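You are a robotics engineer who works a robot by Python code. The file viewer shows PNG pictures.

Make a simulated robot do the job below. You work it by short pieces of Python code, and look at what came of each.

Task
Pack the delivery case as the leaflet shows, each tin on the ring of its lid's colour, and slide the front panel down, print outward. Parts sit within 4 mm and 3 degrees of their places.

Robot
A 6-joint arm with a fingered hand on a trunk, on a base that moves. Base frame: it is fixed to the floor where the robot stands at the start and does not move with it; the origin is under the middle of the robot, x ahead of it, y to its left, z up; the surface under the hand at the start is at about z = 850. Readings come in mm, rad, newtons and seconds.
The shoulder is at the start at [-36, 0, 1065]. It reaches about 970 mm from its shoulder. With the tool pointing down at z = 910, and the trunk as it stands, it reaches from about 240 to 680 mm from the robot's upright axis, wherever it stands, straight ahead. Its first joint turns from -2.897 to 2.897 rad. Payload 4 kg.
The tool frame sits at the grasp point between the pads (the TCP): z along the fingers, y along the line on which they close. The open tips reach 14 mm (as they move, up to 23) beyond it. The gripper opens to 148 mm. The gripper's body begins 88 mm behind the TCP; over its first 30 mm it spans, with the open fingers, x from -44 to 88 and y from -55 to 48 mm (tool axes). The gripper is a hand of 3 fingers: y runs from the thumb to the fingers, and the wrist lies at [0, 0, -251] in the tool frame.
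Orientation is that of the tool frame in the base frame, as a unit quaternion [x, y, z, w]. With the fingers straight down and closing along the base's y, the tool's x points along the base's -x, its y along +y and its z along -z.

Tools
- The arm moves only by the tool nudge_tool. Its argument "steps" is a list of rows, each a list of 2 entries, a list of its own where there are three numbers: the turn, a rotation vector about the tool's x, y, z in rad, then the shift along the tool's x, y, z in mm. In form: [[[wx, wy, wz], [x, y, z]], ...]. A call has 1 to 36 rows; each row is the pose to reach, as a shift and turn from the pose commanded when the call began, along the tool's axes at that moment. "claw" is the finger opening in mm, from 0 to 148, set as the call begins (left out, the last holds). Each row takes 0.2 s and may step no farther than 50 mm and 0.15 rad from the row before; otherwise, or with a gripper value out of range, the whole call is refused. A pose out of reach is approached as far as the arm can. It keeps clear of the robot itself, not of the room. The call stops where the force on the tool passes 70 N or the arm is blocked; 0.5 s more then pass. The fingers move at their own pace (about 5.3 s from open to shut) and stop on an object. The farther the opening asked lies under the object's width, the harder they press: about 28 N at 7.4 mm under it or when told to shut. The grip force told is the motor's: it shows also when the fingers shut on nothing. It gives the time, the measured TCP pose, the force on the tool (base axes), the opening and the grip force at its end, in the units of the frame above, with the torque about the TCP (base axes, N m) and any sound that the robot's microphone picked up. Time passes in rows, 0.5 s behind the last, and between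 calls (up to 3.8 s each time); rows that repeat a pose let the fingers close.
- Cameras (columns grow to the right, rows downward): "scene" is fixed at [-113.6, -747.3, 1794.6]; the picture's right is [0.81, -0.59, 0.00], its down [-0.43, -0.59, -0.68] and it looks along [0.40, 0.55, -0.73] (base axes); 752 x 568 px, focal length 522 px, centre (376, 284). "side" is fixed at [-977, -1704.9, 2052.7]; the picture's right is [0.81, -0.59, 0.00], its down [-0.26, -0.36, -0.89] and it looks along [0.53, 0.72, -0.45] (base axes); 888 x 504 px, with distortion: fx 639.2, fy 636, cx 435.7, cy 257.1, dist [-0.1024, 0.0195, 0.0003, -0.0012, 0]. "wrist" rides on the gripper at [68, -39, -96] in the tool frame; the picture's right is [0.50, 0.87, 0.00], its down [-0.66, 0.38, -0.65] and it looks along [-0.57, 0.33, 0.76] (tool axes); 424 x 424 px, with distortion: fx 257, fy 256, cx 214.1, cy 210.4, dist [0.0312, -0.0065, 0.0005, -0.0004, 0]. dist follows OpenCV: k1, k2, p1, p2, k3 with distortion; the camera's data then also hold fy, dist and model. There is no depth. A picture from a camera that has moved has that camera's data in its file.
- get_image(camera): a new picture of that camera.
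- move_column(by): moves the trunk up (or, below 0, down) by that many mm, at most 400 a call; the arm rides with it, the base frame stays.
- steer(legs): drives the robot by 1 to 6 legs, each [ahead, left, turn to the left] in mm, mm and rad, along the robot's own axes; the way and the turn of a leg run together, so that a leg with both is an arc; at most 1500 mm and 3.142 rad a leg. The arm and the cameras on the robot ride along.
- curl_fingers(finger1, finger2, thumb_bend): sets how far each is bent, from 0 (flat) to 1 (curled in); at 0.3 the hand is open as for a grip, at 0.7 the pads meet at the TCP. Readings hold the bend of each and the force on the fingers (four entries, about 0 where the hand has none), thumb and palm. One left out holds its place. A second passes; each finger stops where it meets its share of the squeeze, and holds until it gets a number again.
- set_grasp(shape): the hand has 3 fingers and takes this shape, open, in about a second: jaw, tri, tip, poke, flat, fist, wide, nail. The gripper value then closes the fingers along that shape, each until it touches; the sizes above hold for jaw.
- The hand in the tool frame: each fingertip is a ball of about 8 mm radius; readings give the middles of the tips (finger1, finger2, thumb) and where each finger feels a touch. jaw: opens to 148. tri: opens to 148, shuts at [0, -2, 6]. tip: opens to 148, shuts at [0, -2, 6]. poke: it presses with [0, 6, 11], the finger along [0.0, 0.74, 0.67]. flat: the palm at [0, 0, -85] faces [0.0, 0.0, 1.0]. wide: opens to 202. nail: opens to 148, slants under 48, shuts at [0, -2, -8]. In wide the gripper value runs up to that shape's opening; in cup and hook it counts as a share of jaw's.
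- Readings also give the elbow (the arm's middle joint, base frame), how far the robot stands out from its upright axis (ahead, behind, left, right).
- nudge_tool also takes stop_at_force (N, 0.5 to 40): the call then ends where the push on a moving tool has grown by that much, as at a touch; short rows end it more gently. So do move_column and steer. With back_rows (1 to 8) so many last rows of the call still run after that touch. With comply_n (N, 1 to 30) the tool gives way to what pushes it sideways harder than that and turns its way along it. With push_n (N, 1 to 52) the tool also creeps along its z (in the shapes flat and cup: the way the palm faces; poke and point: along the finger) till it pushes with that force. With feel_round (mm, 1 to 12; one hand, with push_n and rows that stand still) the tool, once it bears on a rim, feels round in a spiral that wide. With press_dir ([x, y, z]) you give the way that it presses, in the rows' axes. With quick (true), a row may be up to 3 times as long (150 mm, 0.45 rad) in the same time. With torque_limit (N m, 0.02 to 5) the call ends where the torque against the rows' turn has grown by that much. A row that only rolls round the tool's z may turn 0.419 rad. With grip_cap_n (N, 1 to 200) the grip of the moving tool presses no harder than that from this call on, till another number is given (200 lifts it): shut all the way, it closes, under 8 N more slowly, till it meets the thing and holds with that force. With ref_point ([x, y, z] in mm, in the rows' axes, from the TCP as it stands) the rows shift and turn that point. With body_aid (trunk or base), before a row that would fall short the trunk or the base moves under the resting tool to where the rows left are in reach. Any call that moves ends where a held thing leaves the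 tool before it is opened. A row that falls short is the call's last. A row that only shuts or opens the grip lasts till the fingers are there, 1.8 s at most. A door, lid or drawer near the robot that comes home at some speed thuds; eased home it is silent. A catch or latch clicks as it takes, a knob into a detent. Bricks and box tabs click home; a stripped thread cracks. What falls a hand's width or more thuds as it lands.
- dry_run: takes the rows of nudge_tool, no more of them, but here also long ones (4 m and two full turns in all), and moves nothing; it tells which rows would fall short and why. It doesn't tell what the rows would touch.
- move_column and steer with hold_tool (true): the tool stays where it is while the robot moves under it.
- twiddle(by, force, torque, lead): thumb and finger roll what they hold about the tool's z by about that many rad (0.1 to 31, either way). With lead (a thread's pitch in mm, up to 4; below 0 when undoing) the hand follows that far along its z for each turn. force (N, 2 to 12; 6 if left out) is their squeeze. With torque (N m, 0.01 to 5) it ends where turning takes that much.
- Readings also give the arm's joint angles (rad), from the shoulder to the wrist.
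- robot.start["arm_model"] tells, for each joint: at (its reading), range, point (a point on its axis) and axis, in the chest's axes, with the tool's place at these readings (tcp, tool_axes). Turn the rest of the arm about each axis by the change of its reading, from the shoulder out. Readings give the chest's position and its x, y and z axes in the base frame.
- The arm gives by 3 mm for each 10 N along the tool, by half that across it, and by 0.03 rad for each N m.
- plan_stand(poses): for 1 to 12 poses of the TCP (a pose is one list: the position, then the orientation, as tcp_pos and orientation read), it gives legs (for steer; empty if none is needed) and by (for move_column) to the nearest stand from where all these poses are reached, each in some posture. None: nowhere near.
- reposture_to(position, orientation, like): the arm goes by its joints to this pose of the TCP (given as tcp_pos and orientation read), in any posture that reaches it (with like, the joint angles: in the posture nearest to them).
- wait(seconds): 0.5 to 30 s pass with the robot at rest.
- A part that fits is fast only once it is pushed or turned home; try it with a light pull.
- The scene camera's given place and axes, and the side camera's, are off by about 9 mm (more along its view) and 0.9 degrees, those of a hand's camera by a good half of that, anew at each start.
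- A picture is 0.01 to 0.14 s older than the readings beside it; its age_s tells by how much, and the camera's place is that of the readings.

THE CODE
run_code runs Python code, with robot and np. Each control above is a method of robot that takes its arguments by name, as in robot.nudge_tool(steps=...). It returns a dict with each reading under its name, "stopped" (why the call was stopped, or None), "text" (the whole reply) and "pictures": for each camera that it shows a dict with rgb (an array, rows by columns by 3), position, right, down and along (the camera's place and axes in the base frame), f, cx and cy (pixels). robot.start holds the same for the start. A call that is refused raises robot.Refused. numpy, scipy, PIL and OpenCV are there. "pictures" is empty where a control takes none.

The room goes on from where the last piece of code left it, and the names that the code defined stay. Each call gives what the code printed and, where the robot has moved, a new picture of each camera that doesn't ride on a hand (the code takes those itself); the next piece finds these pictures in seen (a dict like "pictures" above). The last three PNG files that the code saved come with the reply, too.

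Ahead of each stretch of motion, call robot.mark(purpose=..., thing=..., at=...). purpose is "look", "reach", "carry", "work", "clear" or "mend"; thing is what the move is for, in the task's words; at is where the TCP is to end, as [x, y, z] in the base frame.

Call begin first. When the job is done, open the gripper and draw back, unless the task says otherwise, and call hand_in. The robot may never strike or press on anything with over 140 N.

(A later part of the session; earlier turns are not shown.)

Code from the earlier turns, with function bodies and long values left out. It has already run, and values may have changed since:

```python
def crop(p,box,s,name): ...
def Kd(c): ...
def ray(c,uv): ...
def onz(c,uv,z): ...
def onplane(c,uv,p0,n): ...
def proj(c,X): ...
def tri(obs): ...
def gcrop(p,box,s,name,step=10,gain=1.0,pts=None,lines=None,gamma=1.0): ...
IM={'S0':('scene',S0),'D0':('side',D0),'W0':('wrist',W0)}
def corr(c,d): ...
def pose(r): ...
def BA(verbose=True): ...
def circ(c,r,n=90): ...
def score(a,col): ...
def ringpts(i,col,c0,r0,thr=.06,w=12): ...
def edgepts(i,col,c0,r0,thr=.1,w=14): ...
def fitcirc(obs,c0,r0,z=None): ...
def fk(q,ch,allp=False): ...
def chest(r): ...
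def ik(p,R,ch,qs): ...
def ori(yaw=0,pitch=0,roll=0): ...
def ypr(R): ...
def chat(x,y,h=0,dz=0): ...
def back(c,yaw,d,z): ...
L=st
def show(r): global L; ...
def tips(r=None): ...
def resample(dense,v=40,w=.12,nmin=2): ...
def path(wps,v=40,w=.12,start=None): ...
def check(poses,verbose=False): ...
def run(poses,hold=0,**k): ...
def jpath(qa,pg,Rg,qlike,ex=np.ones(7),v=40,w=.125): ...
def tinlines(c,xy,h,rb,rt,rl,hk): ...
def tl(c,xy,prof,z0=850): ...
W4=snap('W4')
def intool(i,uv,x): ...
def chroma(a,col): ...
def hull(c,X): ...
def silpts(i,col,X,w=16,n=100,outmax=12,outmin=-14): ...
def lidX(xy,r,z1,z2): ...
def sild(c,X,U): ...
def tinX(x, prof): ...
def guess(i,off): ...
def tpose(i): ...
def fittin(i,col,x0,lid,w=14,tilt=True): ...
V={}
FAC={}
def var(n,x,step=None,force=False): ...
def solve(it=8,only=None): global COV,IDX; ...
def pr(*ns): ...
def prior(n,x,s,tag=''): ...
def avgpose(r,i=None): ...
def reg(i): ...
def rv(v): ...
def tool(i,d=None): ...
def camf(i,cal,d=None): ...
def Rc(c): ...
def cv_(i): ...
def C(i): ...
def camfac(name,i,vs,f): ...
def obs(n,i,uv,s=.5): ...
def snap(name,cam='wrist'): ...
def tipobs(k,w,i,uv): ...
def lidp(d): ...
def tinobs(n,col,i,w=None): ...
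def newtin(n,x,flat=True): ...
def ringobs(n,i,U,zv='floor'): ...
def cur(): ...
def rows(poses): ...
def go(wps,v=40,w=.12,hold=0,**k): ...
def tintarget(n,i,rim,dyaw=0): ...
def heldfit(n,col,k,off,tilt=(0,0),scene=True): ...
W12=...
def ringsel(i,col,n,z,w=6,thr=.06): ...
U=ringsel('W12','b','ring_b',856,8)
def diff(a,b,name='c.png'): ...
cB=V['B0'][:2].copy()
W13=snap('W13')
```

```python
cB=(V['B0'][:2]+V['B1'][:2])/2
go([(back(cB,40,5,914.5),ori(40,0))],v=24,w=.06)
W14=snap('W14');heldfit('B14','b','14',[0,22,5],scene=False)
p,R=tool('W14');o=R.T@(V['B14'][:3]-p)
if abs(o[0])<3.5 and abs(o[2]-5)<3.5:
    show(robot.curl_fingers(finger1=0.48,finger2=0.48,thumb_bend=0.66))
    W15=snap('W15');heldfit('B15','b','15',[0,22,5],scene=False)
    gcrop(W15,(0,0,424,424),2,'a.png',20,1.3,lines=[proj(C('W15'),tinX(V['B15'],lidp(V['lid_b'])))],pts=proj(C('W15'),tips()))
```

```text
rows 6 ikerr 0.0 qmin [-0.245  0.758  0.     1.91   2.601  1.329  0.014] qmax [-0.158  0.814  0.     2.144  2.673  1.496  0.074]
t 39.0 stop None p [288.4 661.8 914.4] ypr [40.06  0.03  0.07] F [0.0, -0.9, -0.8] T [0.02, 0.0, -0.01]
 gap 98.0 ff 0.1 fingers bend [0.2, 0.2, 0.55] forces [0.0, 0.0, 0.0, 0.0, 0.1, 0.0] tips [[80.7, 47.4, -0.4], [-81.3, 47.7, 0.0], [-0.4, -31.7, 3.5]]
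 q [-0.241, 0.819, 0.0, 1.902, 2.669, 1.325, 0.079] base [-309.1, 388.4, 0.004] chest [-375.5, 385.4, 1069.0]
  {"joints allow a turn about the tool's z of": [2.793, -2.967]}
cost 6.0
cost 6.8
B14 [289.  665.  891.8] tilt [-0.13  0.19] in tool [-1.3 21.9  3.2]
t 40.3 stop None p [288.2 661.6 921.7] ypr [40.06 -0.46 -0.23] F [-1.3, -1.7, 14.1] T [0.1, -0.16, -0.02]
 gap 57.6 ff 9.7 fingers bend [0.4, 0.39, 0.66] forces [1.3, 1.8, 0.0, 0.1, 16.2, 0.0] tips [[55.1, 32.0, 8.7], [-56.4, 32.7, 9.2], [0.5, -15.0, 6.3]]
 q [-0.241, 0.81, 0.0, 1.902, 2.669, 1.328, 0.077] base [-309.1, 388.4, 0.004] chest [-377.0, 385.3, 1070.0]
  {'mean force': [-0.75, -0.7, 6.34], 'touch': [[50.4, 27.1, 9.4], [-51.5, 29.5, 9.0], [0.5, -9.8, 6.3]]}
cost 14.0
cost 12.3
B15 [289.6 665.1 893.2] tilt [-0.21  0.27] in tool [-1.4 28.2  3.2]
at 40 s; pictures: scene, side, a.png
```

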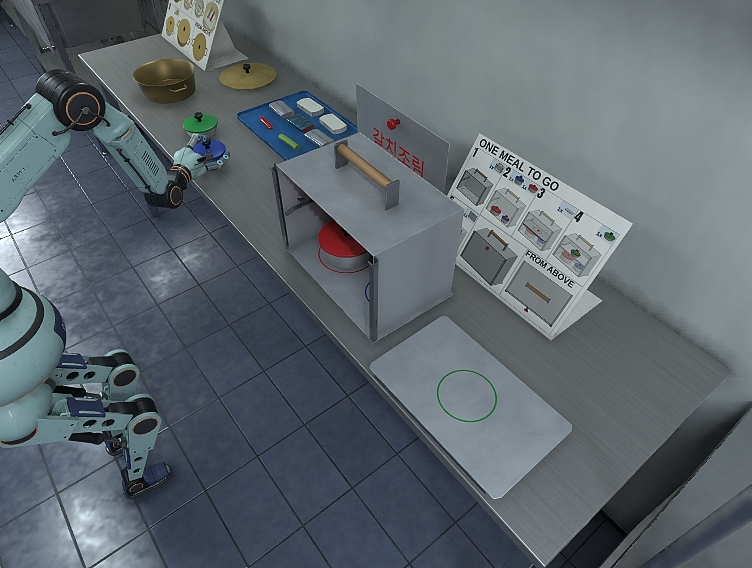

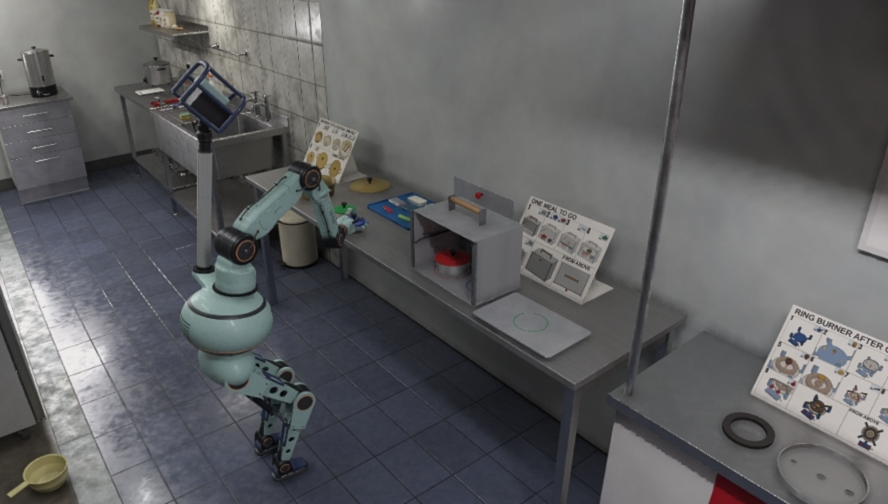

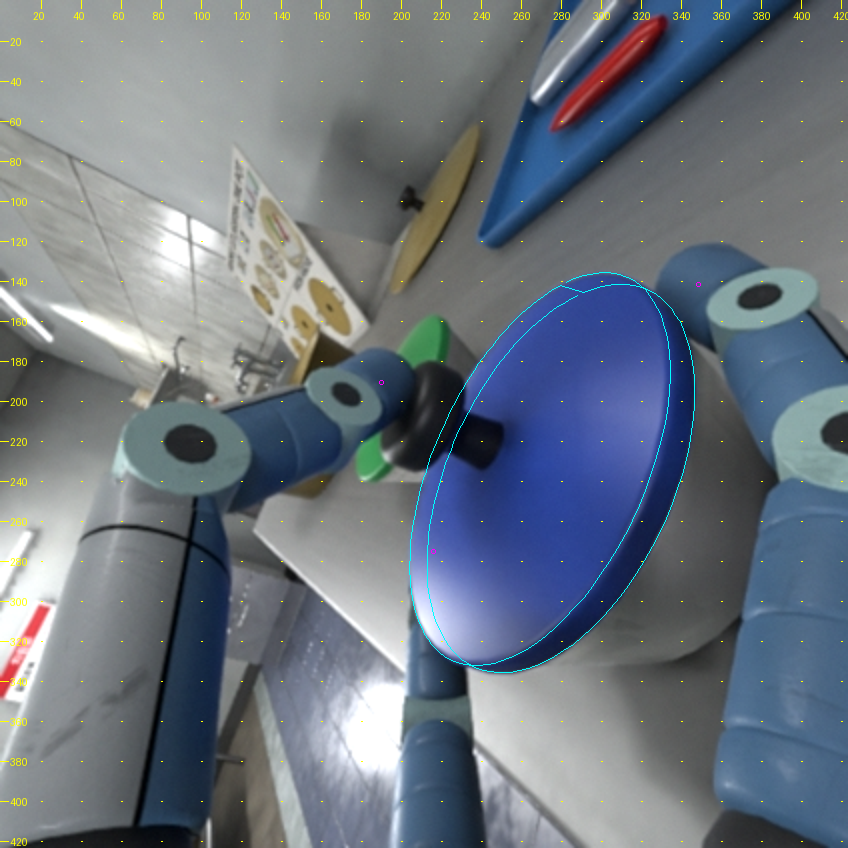

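```python
show(robot.curl_fingers(finger1=0.48,finger2=0.48,thumb_bend=0.625))
W16=snap('W16');heldfit('B16','b','16',[0,24,4],scene=False)
gcrop(W16,(0,0,424,424),2,'a.png',20,1.3,lines=[proj(C('W16'),tinX(V['B16'],lidp(V['lid_b'])))],pts=proj(C('W16'),tips()))
```

```text
t 41.3 stop None p [288.9 662.9 913.8] ypr [40.17  0.29  0.04] F [1.0, -0.7, 0.1] T [0.05, 0.04, 0.0]
 gap 57.8 ff 6.3 fingers bend [0.43, 0.4, 0.6] forces [6.7, 5.7, 0.0, 0.1, 0.1, 0.0] tips [[51.7, 27.1, 7.8], [-57.3, 28.5, 8.2], [-0.6, -25.1, 5.6]]
 q [-0.241, 0.817, 0.0, 1.901, 2.669, 1.321, 0.077] base [-309.1, 388.4, 0.004] chest [-375.3, 386.0, 1069.1]
  {'mean force': [-0.24, -0.7, 4.23], 'touch': [[45.6, 24.2, 8.5], [-51.0, 26.3, 8.2], None]}
cost 9.3
cost 8.4
B16 [288.9 667.2 892.2] tilt [-0.14  0.22] in tool [-3.  21.7  3.3]
at 41 s; pictures: scene, side, a.png
```

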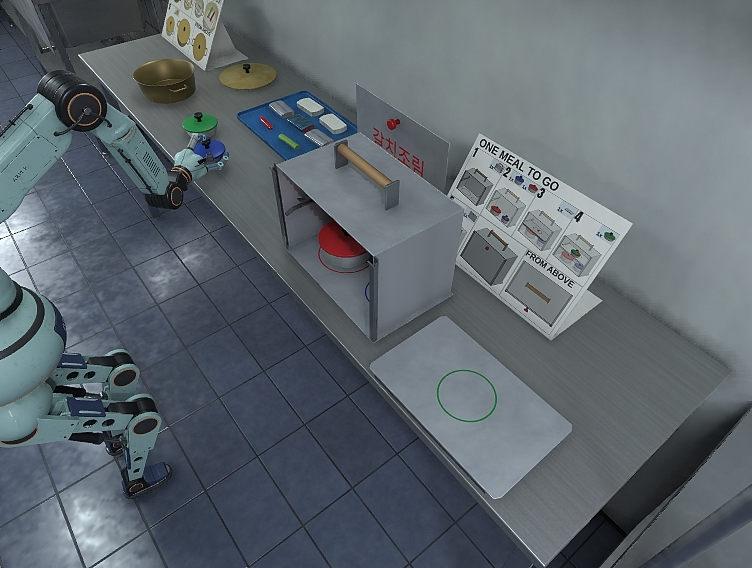

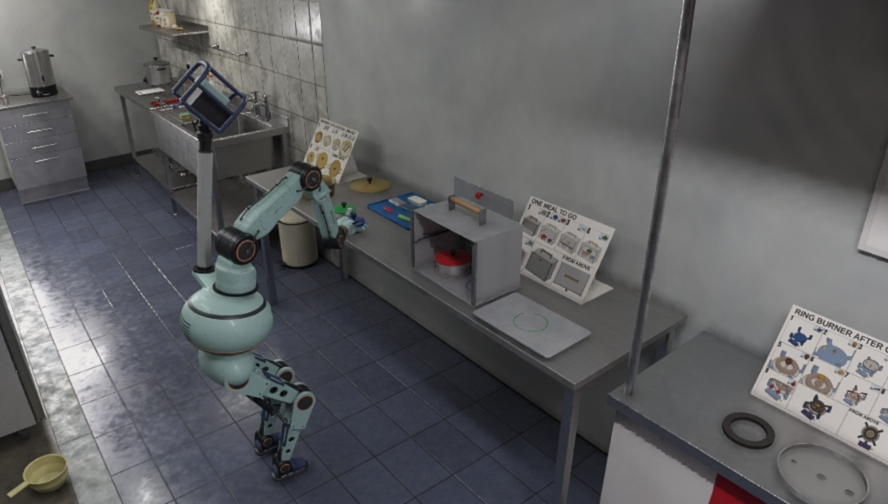

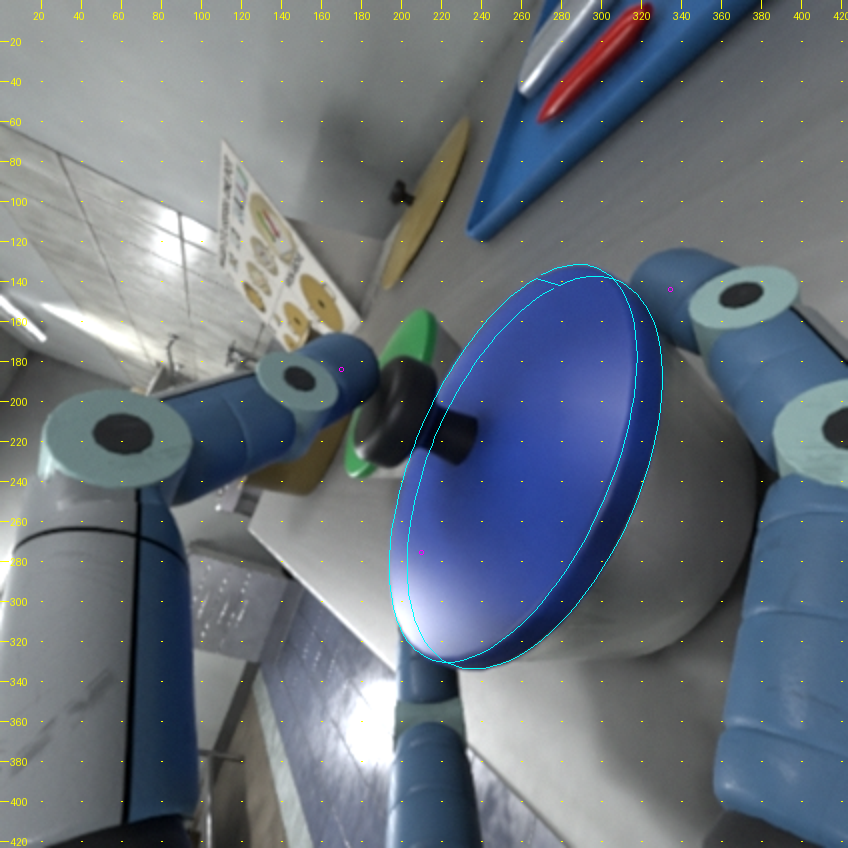

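```python
show(robot.curl_fingers(thumb_bend=0.648))
robot.mark(purpose='carry',thing='blue tin',at=[408,-86,922])
p,R=cur()
go([(p+[0,0,14],R),((262,610,940),ori(36,0))],v=22,w=.07)
W17=snap('W17');snap('S17','scene');heldfit('B17','b','17',[-2,24,4])
gcrop(W17,(0,0,424,424),2,'a.png',20,1.3,lines=[proj(C('W17'),tinX(V['B17'],lidp(V['lid_b'])))],pts=proj(C('W17'),tips()))
```

```text
t 42.6 stop None p [288.4 663.6 916.1] ypr [40.06 -0.03 -0.07] F [1.7, -0.1, 1.6] T [0.03, 0.05, -0.02]
 gap 56.8 ff 5.7 fingers bend [0.43, 0.4, 0.62] forces [6.1, 4.9, 0.0, 0.0, 1.7, 0.0] tips [[50.2, 27.9, 8.5], [-56.9, 28.9, 8.2], [0.0, -21.6, 5.6]]
 q [-0.241, 0.819, 0.0, 1.901, 2.669, 1.325, 0.077] base [-309.0, 388.4, 0.004] chest [-375.3, 386.0, 1069.1]
  {'mean force': [0.84, -0.78, 2.57], 'touch': [[46.4, 26.3, 7.9], [-51.6, 27.6, 8.1], [-0.5, -16.1, 5.8]]}
rows 6 ikerr 0.0 qmin [-0.243  0.709  0.     1.909  2.669  1.307  0.052] qmax [-0.177  0.8    0.     2.081  2.683  1.395  0.086]
t 44.1 stop None p [260.5 608.8 940.9] ypr [36.29  0.33 -0.07] F [-0.8, -0.4, -2.7] T [-0.01, 0.02, -0.01]
 gap 55.5 ff 8.9 fingers bend [0.42, 0.39, 0.64] forces [7.3, 6.4, 0.1, 0.0, 3.6, 0.0] tips [[50.6, 30.7, 7.8], [-57.0, 31.4, 8.0], [0.4, -18.4, 5.2]]
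 q [-0.175, 0.707, 0.0, 2.086, 2.677, 1.391, 0.052] base [-309.1, 388.4, 0.004] chest [-375.2, 385.9, 1069.1]
  {'touch': [[46.0, 29.4, 7.8], [-52.2, 30.1, 8.4], [-0.4, -11.8, 5.4]], "joints allow a turn about the tool's z of": [2.967, -2.967]}
cost 24.4
cost 20.2
B17 [261.  613.6 913.7] tilt [-0.78  1.16] in tool [-3.6 26.4  3.1]
at 44 s; pictures: scene, side, a.png
```

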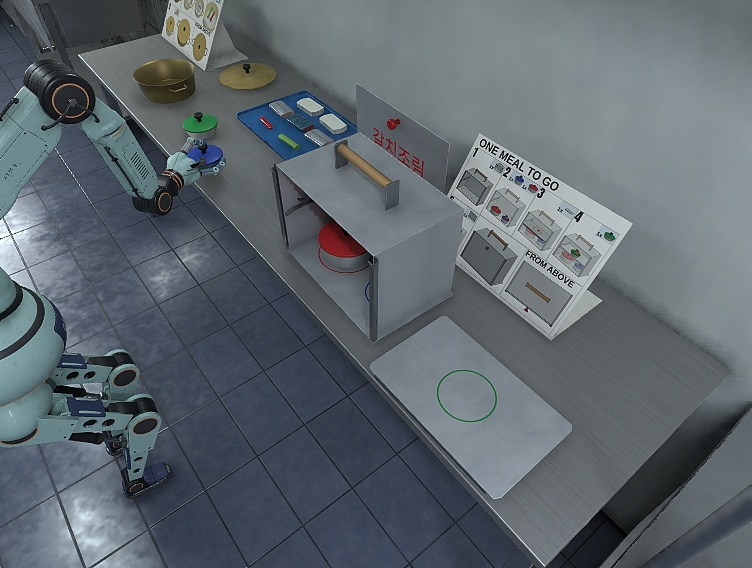

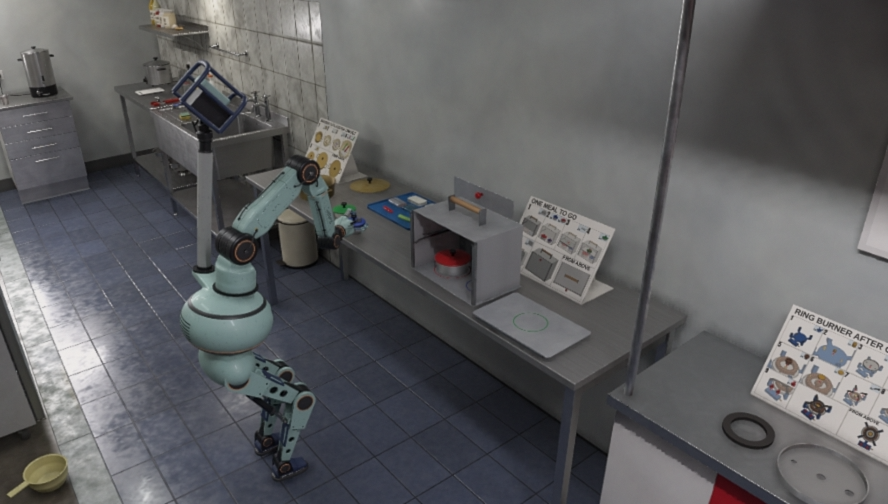

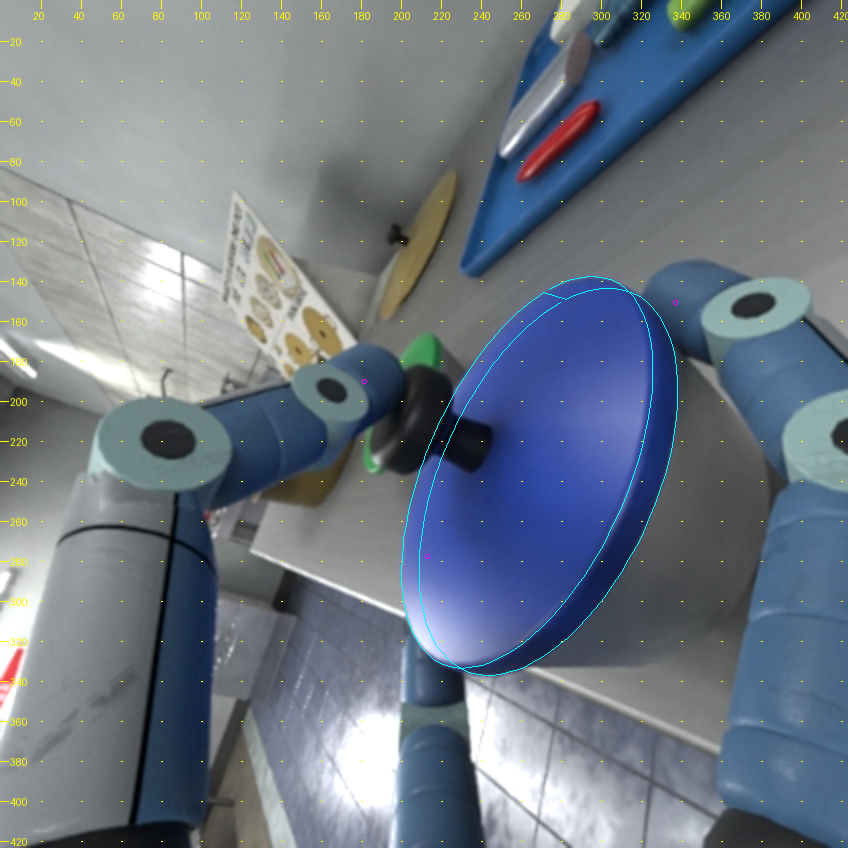

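```python
go([((226,400,944),ori(24,0)),((210,190,944),ori(8,-.5)),((220,30,942),ori(-8,-1)),((262,-50,940),ori(-15,-1))],v=34,w=.07)
W18=snap('W18');snap('S18','scene');heldfit('B18','b','18',[-3.6,26.4,3])
gcrop(W18,(0,0,424,424),3,'a.png',20,1.3,gamma=.8,lines=[proj(C('W18'),tinX(V['B18'],lidp(V['lid_b']))),proj(C('W18'),circ((*V['ring_b'][:2],V['floor'][0]),V['ring_b'][2]))])
```

```text
rows 22 ikerr 0.0 qmin [-0.153  0.662  0.     1.684  2.393  1.256  0.047] qmax [0.781 0.887 0.    2.271 2.666 1.586 0.324]
t 49.0 stop None p [258.2 -46.3 936.7] ypr [-15.69  -1.1   -0.02] F [0.7, -0.1, -3.5] T [-0.04, 0.0, -0.02]
 gap 55.7 ff 8.3 fingers bend [0.42, 0.39, 0.64] forces [7.3, 6.5, 0.1, 0.1, 3.7, 0.0] tips [[50.6, 30.7, 7.8], [-57.0, 31.4, 8.0], [0.4, -18.4, 5.2]]
 q [0.771, 0.887, 0.0, 1.703, 2.635, 1.271, 0.311] base [-309.1, 388.4, 0.004] chest [-375.2, 386.0, 1069.1]
  {'touch': [[45.6, 28.4, 7.2], [-51.2, 29.7, 7.5], [-0.1, -12.4, 4.6]], "joints allow a turn about the tool's z of": [2.618, -3.316]}
cost 30.5
cost 25.8
B18 [262.4 -44.4 911.6] tilt [0.11 0.02] in tool [-3.4 26.3  2.8]
at 49 s; pictures: scene, side, a.png
```

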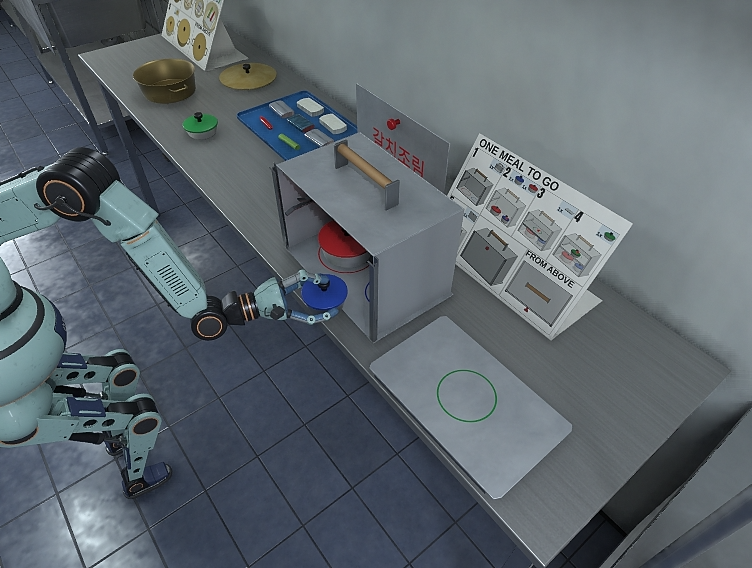

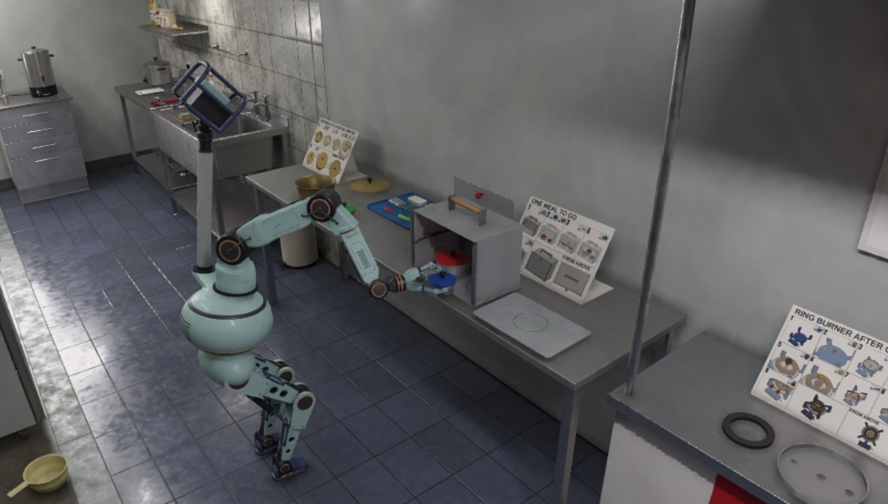

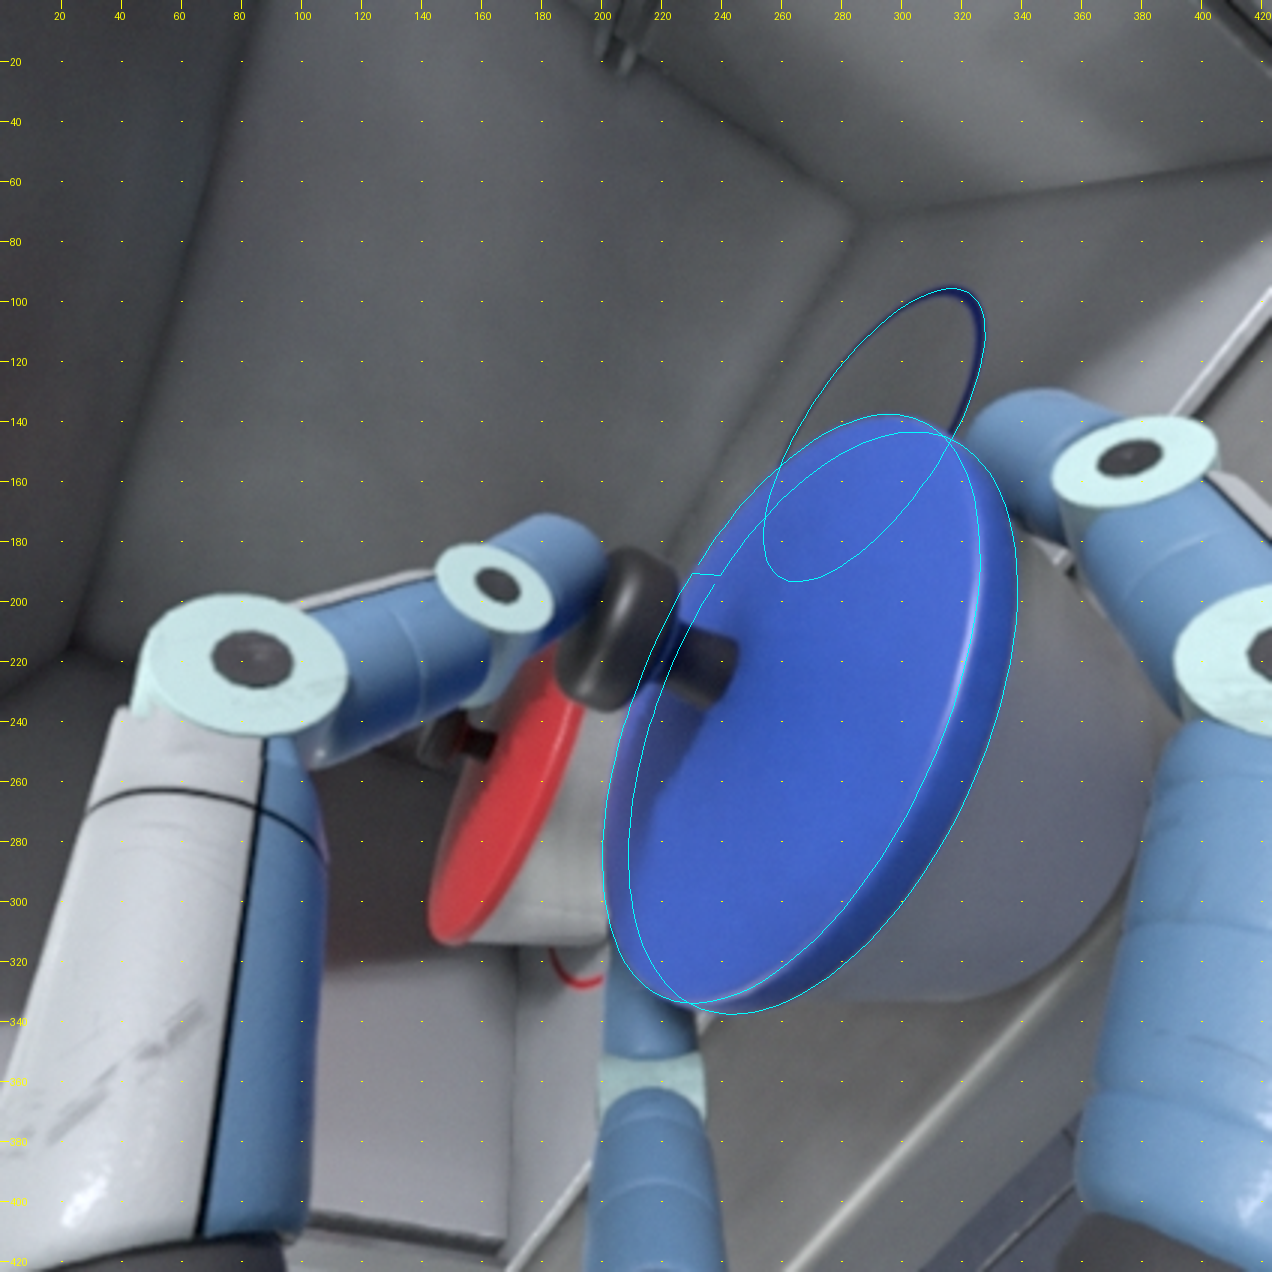

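```python
U=ringsel('W18','b','ring_b',856,7,.04);U=U[U[:,1]<140];print(len(U));ringobs('ring_b','W18',U)
tinobs('R12','r','W18');tinobs('B0','b','W13');tinobs('B0','b','W14');tinobs('G0','g','W13')
for n in('B1','B14'):
    for k in [k for k in FAC if n in FAC[k][0]]: del FAC[k]
    del V[n]
solve();pr('cal_wrist','R12','ring_r','ring_b','floor','table','B0','B18','G0')
hb=V['B0'][2]-V['table'][0]
tp_,tR=tintarget('B18','W18',[*V['ring_b'][:2],V['floor'][0]+hb+6]);print(tp_,ypr(tR))
go([(tp_+[-45,12,4],tR),(tp_,tR)],v=26,w=.06)
W19=snap('W19');snap('S19','scene');heldfit('B19','b','19',[-3.6,26.4,3],scene=False)
gcrop(W19,(0,0,424,424),3,'a.png',20,1.3,gamma=.8,lines=[proj(C('W19'),tinX(V['B19'],lidp(V['lid_b']))),proj(C('W19'),circ((*V['ring_b'][:2],V['floor'][0]),V['ring_b'][2])),proj(C('W19'),circ((*V['ring_r'][:2],V['floor'][0]),V['ring_r'][2]))])
```

```text
49
cost 445.3
cal_wrist [0.0012, 0.0048, 0.0021, -0.83, -4.4408, 0.0223] +- [0.0011, 0.0009, 0.0009, 0.4801, 0.4978, 0.8347]
R12 [408.94, 84.07, 905.45, -0.0, 0.0] +- [0.96, 0.74, 0.74, 0.0, 0.0]
ring_r [407.26, 83.02, 72.97] +- [0.82, 0.67, 0.2]
ring_b [411.07, -87.08, 54.04] +- [0.95, 0.68, 0.27]
floor [856.58] +- [0.74]
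table [849.8] +- [0.76]
B0 [289.5, 665.77, 892.19, 0.0, 0.0] +- [0.51, 0.83, 0.7, 0.0, 0.0]
B18 [262.44, -44.5, 911.24, 0.0, -0.0] +- [0.78, 0.74, 0.76, 0.0, 0.0]
G0 [338.7, 851.18, 878.54, -0.0, 0.0] +- [0.75, 1.15, 0.81, 0.0, 0.0]
[406.512 -89.357 931.243] [-15.576  -1.031  -0.112]
rows 8 ikerr 0.0 qmin [0.662 0.895 0.    1.003 2.635 0.858 0.316] qmax [0.763 1.161 0.    1.676 2.657 1.252 0.467]
t 51.0 stop None p [408.  -91.7 932.7] ypr [-15.4   -0.95  -0.22] F [0.6, -0.2, -3.1] T [0.01, 0.05, -0.03]
 gap 55.7 ff 8.5 fingers bend [0.42, 0.39, 0.64] forces [7.3, 6.4, 0.0, 0.0, 3.8, 0.0] tips [[50.6, 30.7, 7.8], [-57.0, 31.4, 8.0], [0.4, -18.4, 5.2]]
 q [0.663, 1.166, 0.0, 0.99, 2.627, 0.852, 0.473] base [-309.1, 388.4, 0.004] chest [-375.2, 385.9, 1069.1]
  {'touch': [[46.8, 28.5, 7.1], [-52.4, 30.6, 7.3], [-0.2, -12.4, 5.1]], "joints allow a turn about the tool's z of": [2.443, -3.491]}
cost 8.3
cost 9.3
B19 [412.7 -87.7 905.3] tilt [-0.36  0.14] in tool [-4.2 26.5  3.6]
at 51 s; pictures: scene, side, a.png
```

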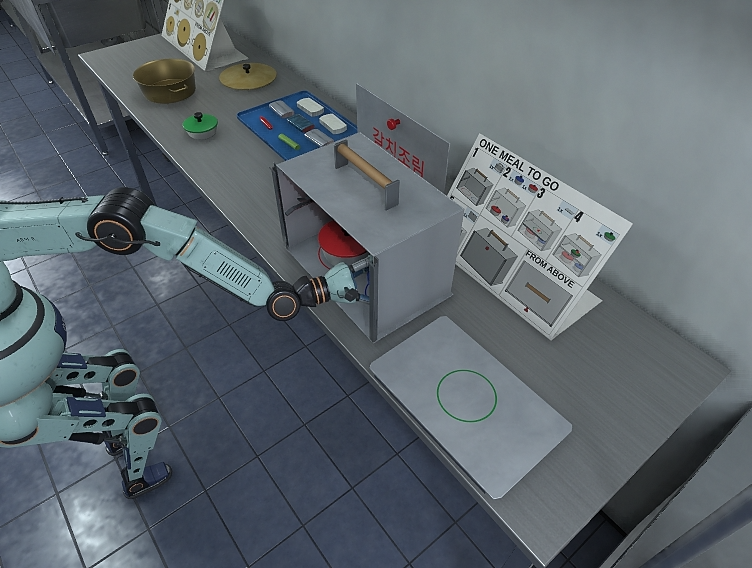

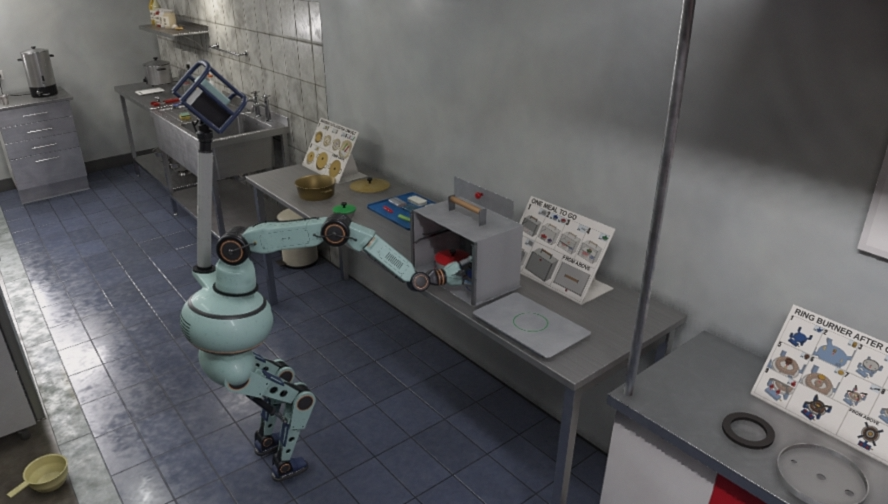

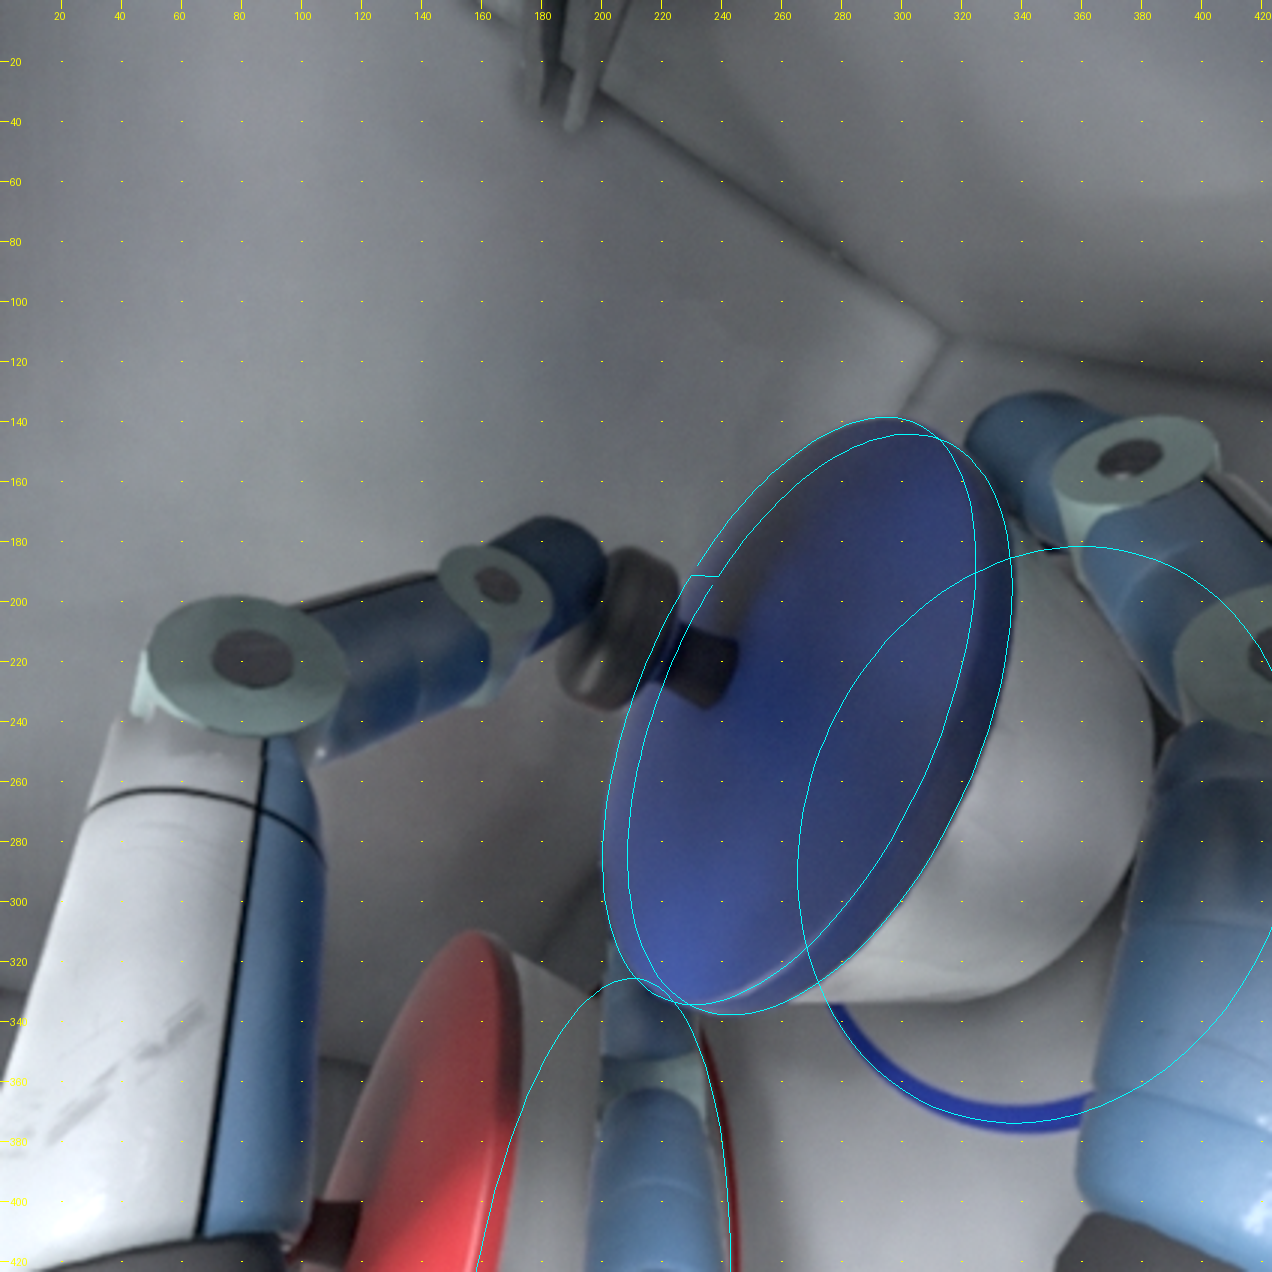

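```python
U=ringsel('W19','b','ring_b',856.5,5,.06);U=U[(U[:,1]>338)&(U[:,0]<356)];print(len(U));ringobs('ring_b','W19',U)
U=ringsel('W19','r','ring_r',856.5,5,.04);U=U[(U[:,0]>236)];print(len(U))
if len(U): ringobs('ring_r','W19',U)
tinobs('R12','r','W19')
def samehold(a,i,b,j):
    def f(x,d,y,e):
        p,R=tool(i,d);q,Q=tool(j,e)
        return np.r_[(R.T@(x[:3]-p)-Q.T@(y[:3]-q))/.2,(R.T@rv([x[3],x[4],0])[:,2]-Q.T@rv([y[3],y[4],0])[:,2])/.002]
    FAC['same',a,b]=([a,'T'+i,b,'T'+j],f,False)
samehold('B18','W18','B19','W19');samehold('B18','W18','B17','W17');samehold('R9','W9','R10','W10')
solve();pr('R12','ring_r','ring_b','floor','B19','TW19')
e=V['ring_b'][:2]-V['B19'][:2];print(e)
p,R=cur();p=p+[e[0],e[1],0]
run([(p+[0,0,-d],R) for d in (2,4,5.5,7,8,9,10,11)],stop_at_force=3)
W20=snap('W20');heldfit('B20','b','20',[-3.6,26,3],scene=False)
U=ringsel('W20','b','ring_b',856.5,5,.06);U=U[(U[:,1]>338)&(U[:,0]<356)];print(len(U));ringobs('ring_b','W20',U);tinobs('R12','r','W20')
solve(only=['B20','TW20']);pr('B20','TW20')
gcrop(W20,(0,0,424,424),2,'a.png',20,1.3,gamma=.8,lines=[proj(C('W20'),tinX(V['B20'],lidp(V['lid_b']))),proj(C('W20'),circ((*V['ring_b'][:2],V['floor'][0]),V['ring_b'][2]))])
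```

```text
19
10
cost 497.8
R12 [407.94, 83.67, 905.74, -0.0, 0.0] +- [0.84, 0.7, 0.71, 0.0, 0.0]
ring_r [407.19, 82.85, 73.09] +- [0.78, 0.64, 0.18]
ring_b [410.92, -87.42, 54.02] +- [0.87, 0.62, 0.26]
floor [856.43] +- [0.72]
B19 [412.51, -87.11, 905.69, -0.0, 0.0] +- [0.86, 0.67, 0.74, 0.0, 0.0]
TW19 [0.0, 0.0, -0.0, 0.22, 0.8, 0.18] +- [0.0, 0.0, 0.0, 0.44, 0.44, 0.38]
[-1.587 -0.313]
t 52.9 stop stopped in row 7: the force on the tool changed by as much as was asked; the commanded pose now lies on the row's line, as far along as the tool got p [406.6 -91.9 926.1] ypr [-15.4   -0.95  -0.22] F [0.1, 0.4, -0.9] T [-0.05, -0.01, 0.0]
 gap 55.7 ff 8.5 fingers bend [0.42, 0.39, 0.63] forces [7.0, 6.4, 0.0, 0.0, 4.1, 0.0] tips [[49.9, 29.9, 8.4], [-58.1, 30.2, 7.6], [-0.1, -18.9, 5.4]]
 q [0.663, 1.18, 0.0, 0.983, 2.63, 0.857, 0.468] base [-309.1, 388.4, 0.004] chest [-375.3, 385.9, 1069.1]
  {'touch': [[46.4, 28.7, 8.2], [-51.8, 28.9, 8.3], [0.1, -12.8, 4.6]], "joints allow a turn about the tool's z of": [2.443, -3.491], 'stopped in row 7': "the force on the tool changed by as much as was asked; the commanded pose now lies on the row's line, as far along as the tool got"}
cost 7.8
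cost 6.6
B20 [412.1 -87.4 899.1] tilt [-0.35 -0.13] in tool [-5.3 25.9  3.9]
20
cost 30.6
B20 [412.26, -86.6, 899.29, -0.01, -0.0] +- [0.31, 0.31, 0.39, 0.01, 0.01]
TW20 [0.0, 0.0, -0.0, 0.21, 0.75, 0.2] +- [0.0, 0.0, 0.0, 0.19, 0.21, 0.18]
at 53 s; pictures: scene, side, a.png
```

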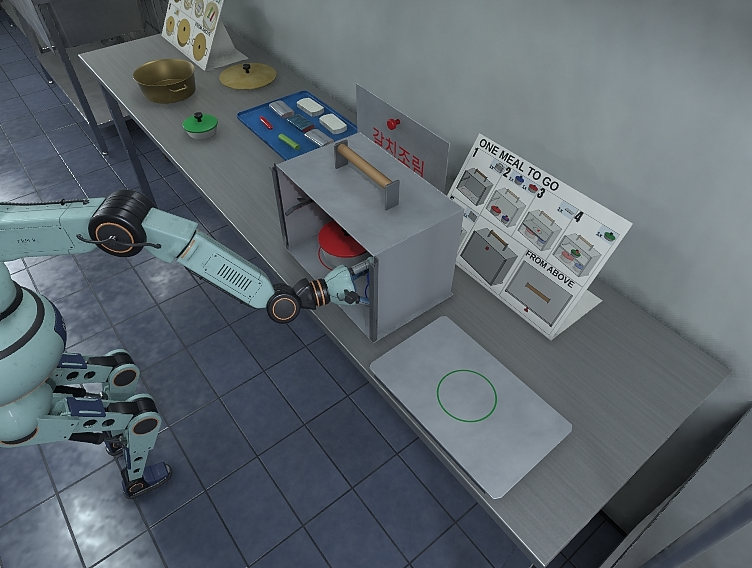

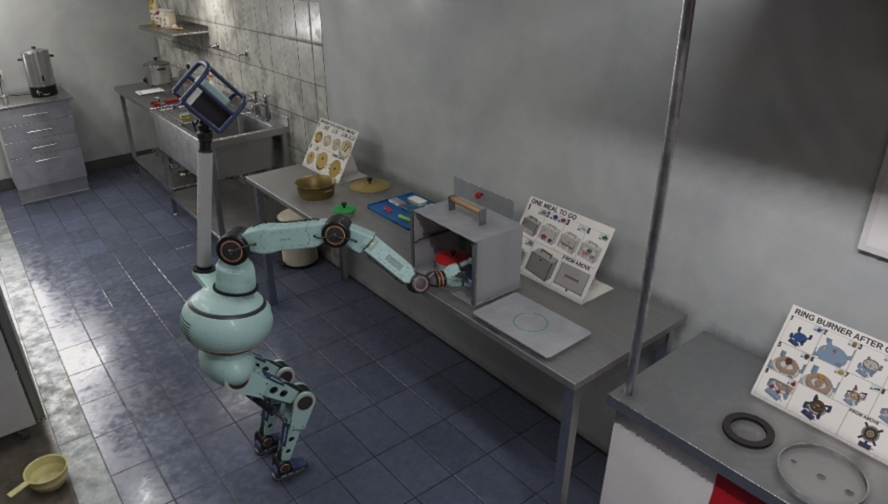

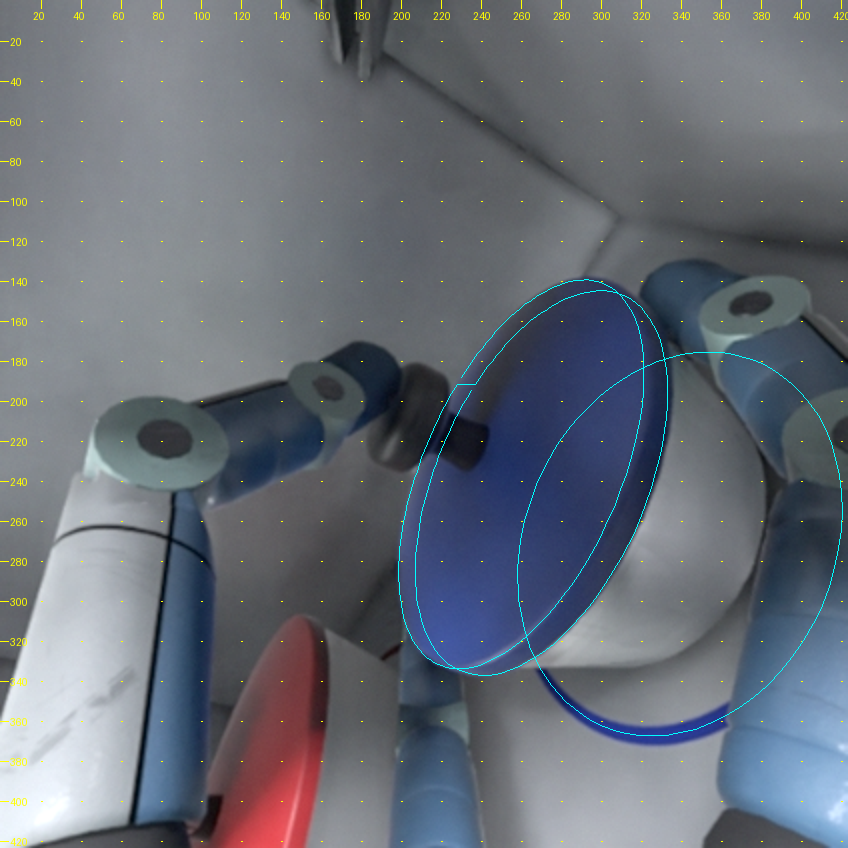

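```python
robot.mark(purpose='clear',thing='blue tin',at=[205,-55,945])
show(robot.curl_fingers(finger1=0.345,finger2=0.32,thumb_bend=0.55))
if max(L['finger forces'])<1:
    p,R=cur()
    go([(p+R@[0,0,-50]+[0,0,1],R),(p+R@[0,0,-120]+[0,0,6],R),((205,-55,945),ori(-14,0))],v=30,w=.07)
    W21=snap('W21');snap('S21','scene');snap('D21','side')
    newtin('B21',V['B20'][:3])
    tinobs('B21','b','W21');tinobs('R12','r','W21')
    for n,col in(('ring_b','b'),('ring_r','r')):
        U=ringsel('W21',col,n,856.5,5,.06);print(len(U));ringobs(n,'W21',U)
    var('hb',[42.4])
    FAC['h4']=(['B0','table','hb'],lambda a,t,h:(a[2:3]-t-h)/.1,False)
    FAC['h5']=(['B21','floor','hb'],lambda a,t,h:(a[2:3]-t-h)/.3,False)
    solve();pr('B21','ring_b','R12','ring_r')
    gcrop(W21,(0,0,424,424),3,'a.png',20,1.3,gamma=.8,lines=[proj(C('W21'),tinX(V['B21'],lidp(V['lid_b']))),proj(C('W21'),circ((*V['ring_b'][:2],V['floor'][0]),V['ring_b'][2]))])
```

```text
t 54.0 stop None p [406.5 -91.8 926.1] ypr [-15.4   -0.95  -0.22] F [0.0, 0.6, -0.3] T [0.0, 0.03, -0.01]
 gap 82.8 ff 0.0 fingers bend [0.34, 0.32, 0.55] forces [0.0, 0.0, 0.0, 0.1, 0.0, 0.0] tips [[65.5, 38.9, 6.2], [-68.2, 39.1, 6.3], [0.5, -35.0, 6.3]]
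 q [0.663, 1.18, 0.0, 0.983, 2.63, 0.857, 0.468] base [-309.1, 388.4, 0.004] chest [-375.4, 386.0, 1069.1]
  {'mean force': [-0.13, 0.0, -0.49]}
rows 9 ikerr 0.0 qmin [0.67  0.836 0.    1.045 2.514 0.89  0.323] qmax [0.869 1.153 0.    1.816 2.655 1.338 0.453]
t 56.2 stop None p [204.6 -54.7 947. ] ypr [-14.07   0.06   0.05] F [-0.8, -0.3, 0.3] T [0.01, -0.01, 0.01]
 gap 82.7 ff 0.1 fingers bend [0.34, 0.32, 0.55] forces [0.1, 0.0, 0.1, 0.1, 0.0, 0.1] tips [[65.5, 38.9, 6.2], [-68.2, 39.1, 6.3], [0.5, -35.0, 6.3]]
 q [0.869, 0.836, 0.0, 1.819, 2.517, 1.34, 0.325] base [-309.1, 388.4, 0.004] chest [-375.4, 386.0, 1069.1]
  {"joints allow a turn about the tool's z of": [2.618, -3.316]}
62
43
cost 623.7
B21 [417.97, -86.57, 898.32, -0.0, 0.0] +- [1.85, 0.75, 0.86, 0.0, 0.0]
ring_b [411.21, -87.63, 54.06] +- [0.81, 0.56, 0.17]
R12 [407.74, 83.63, 905.8, -0.0, 0.0] +- [0.79, 0.66, 0.68, 0.0, 0.0]
ring_r [407.35, 82.78, 73.12] +- [0.75, 0.6, 0.17]
at 56 s; pictures: scene, side, a.png
```

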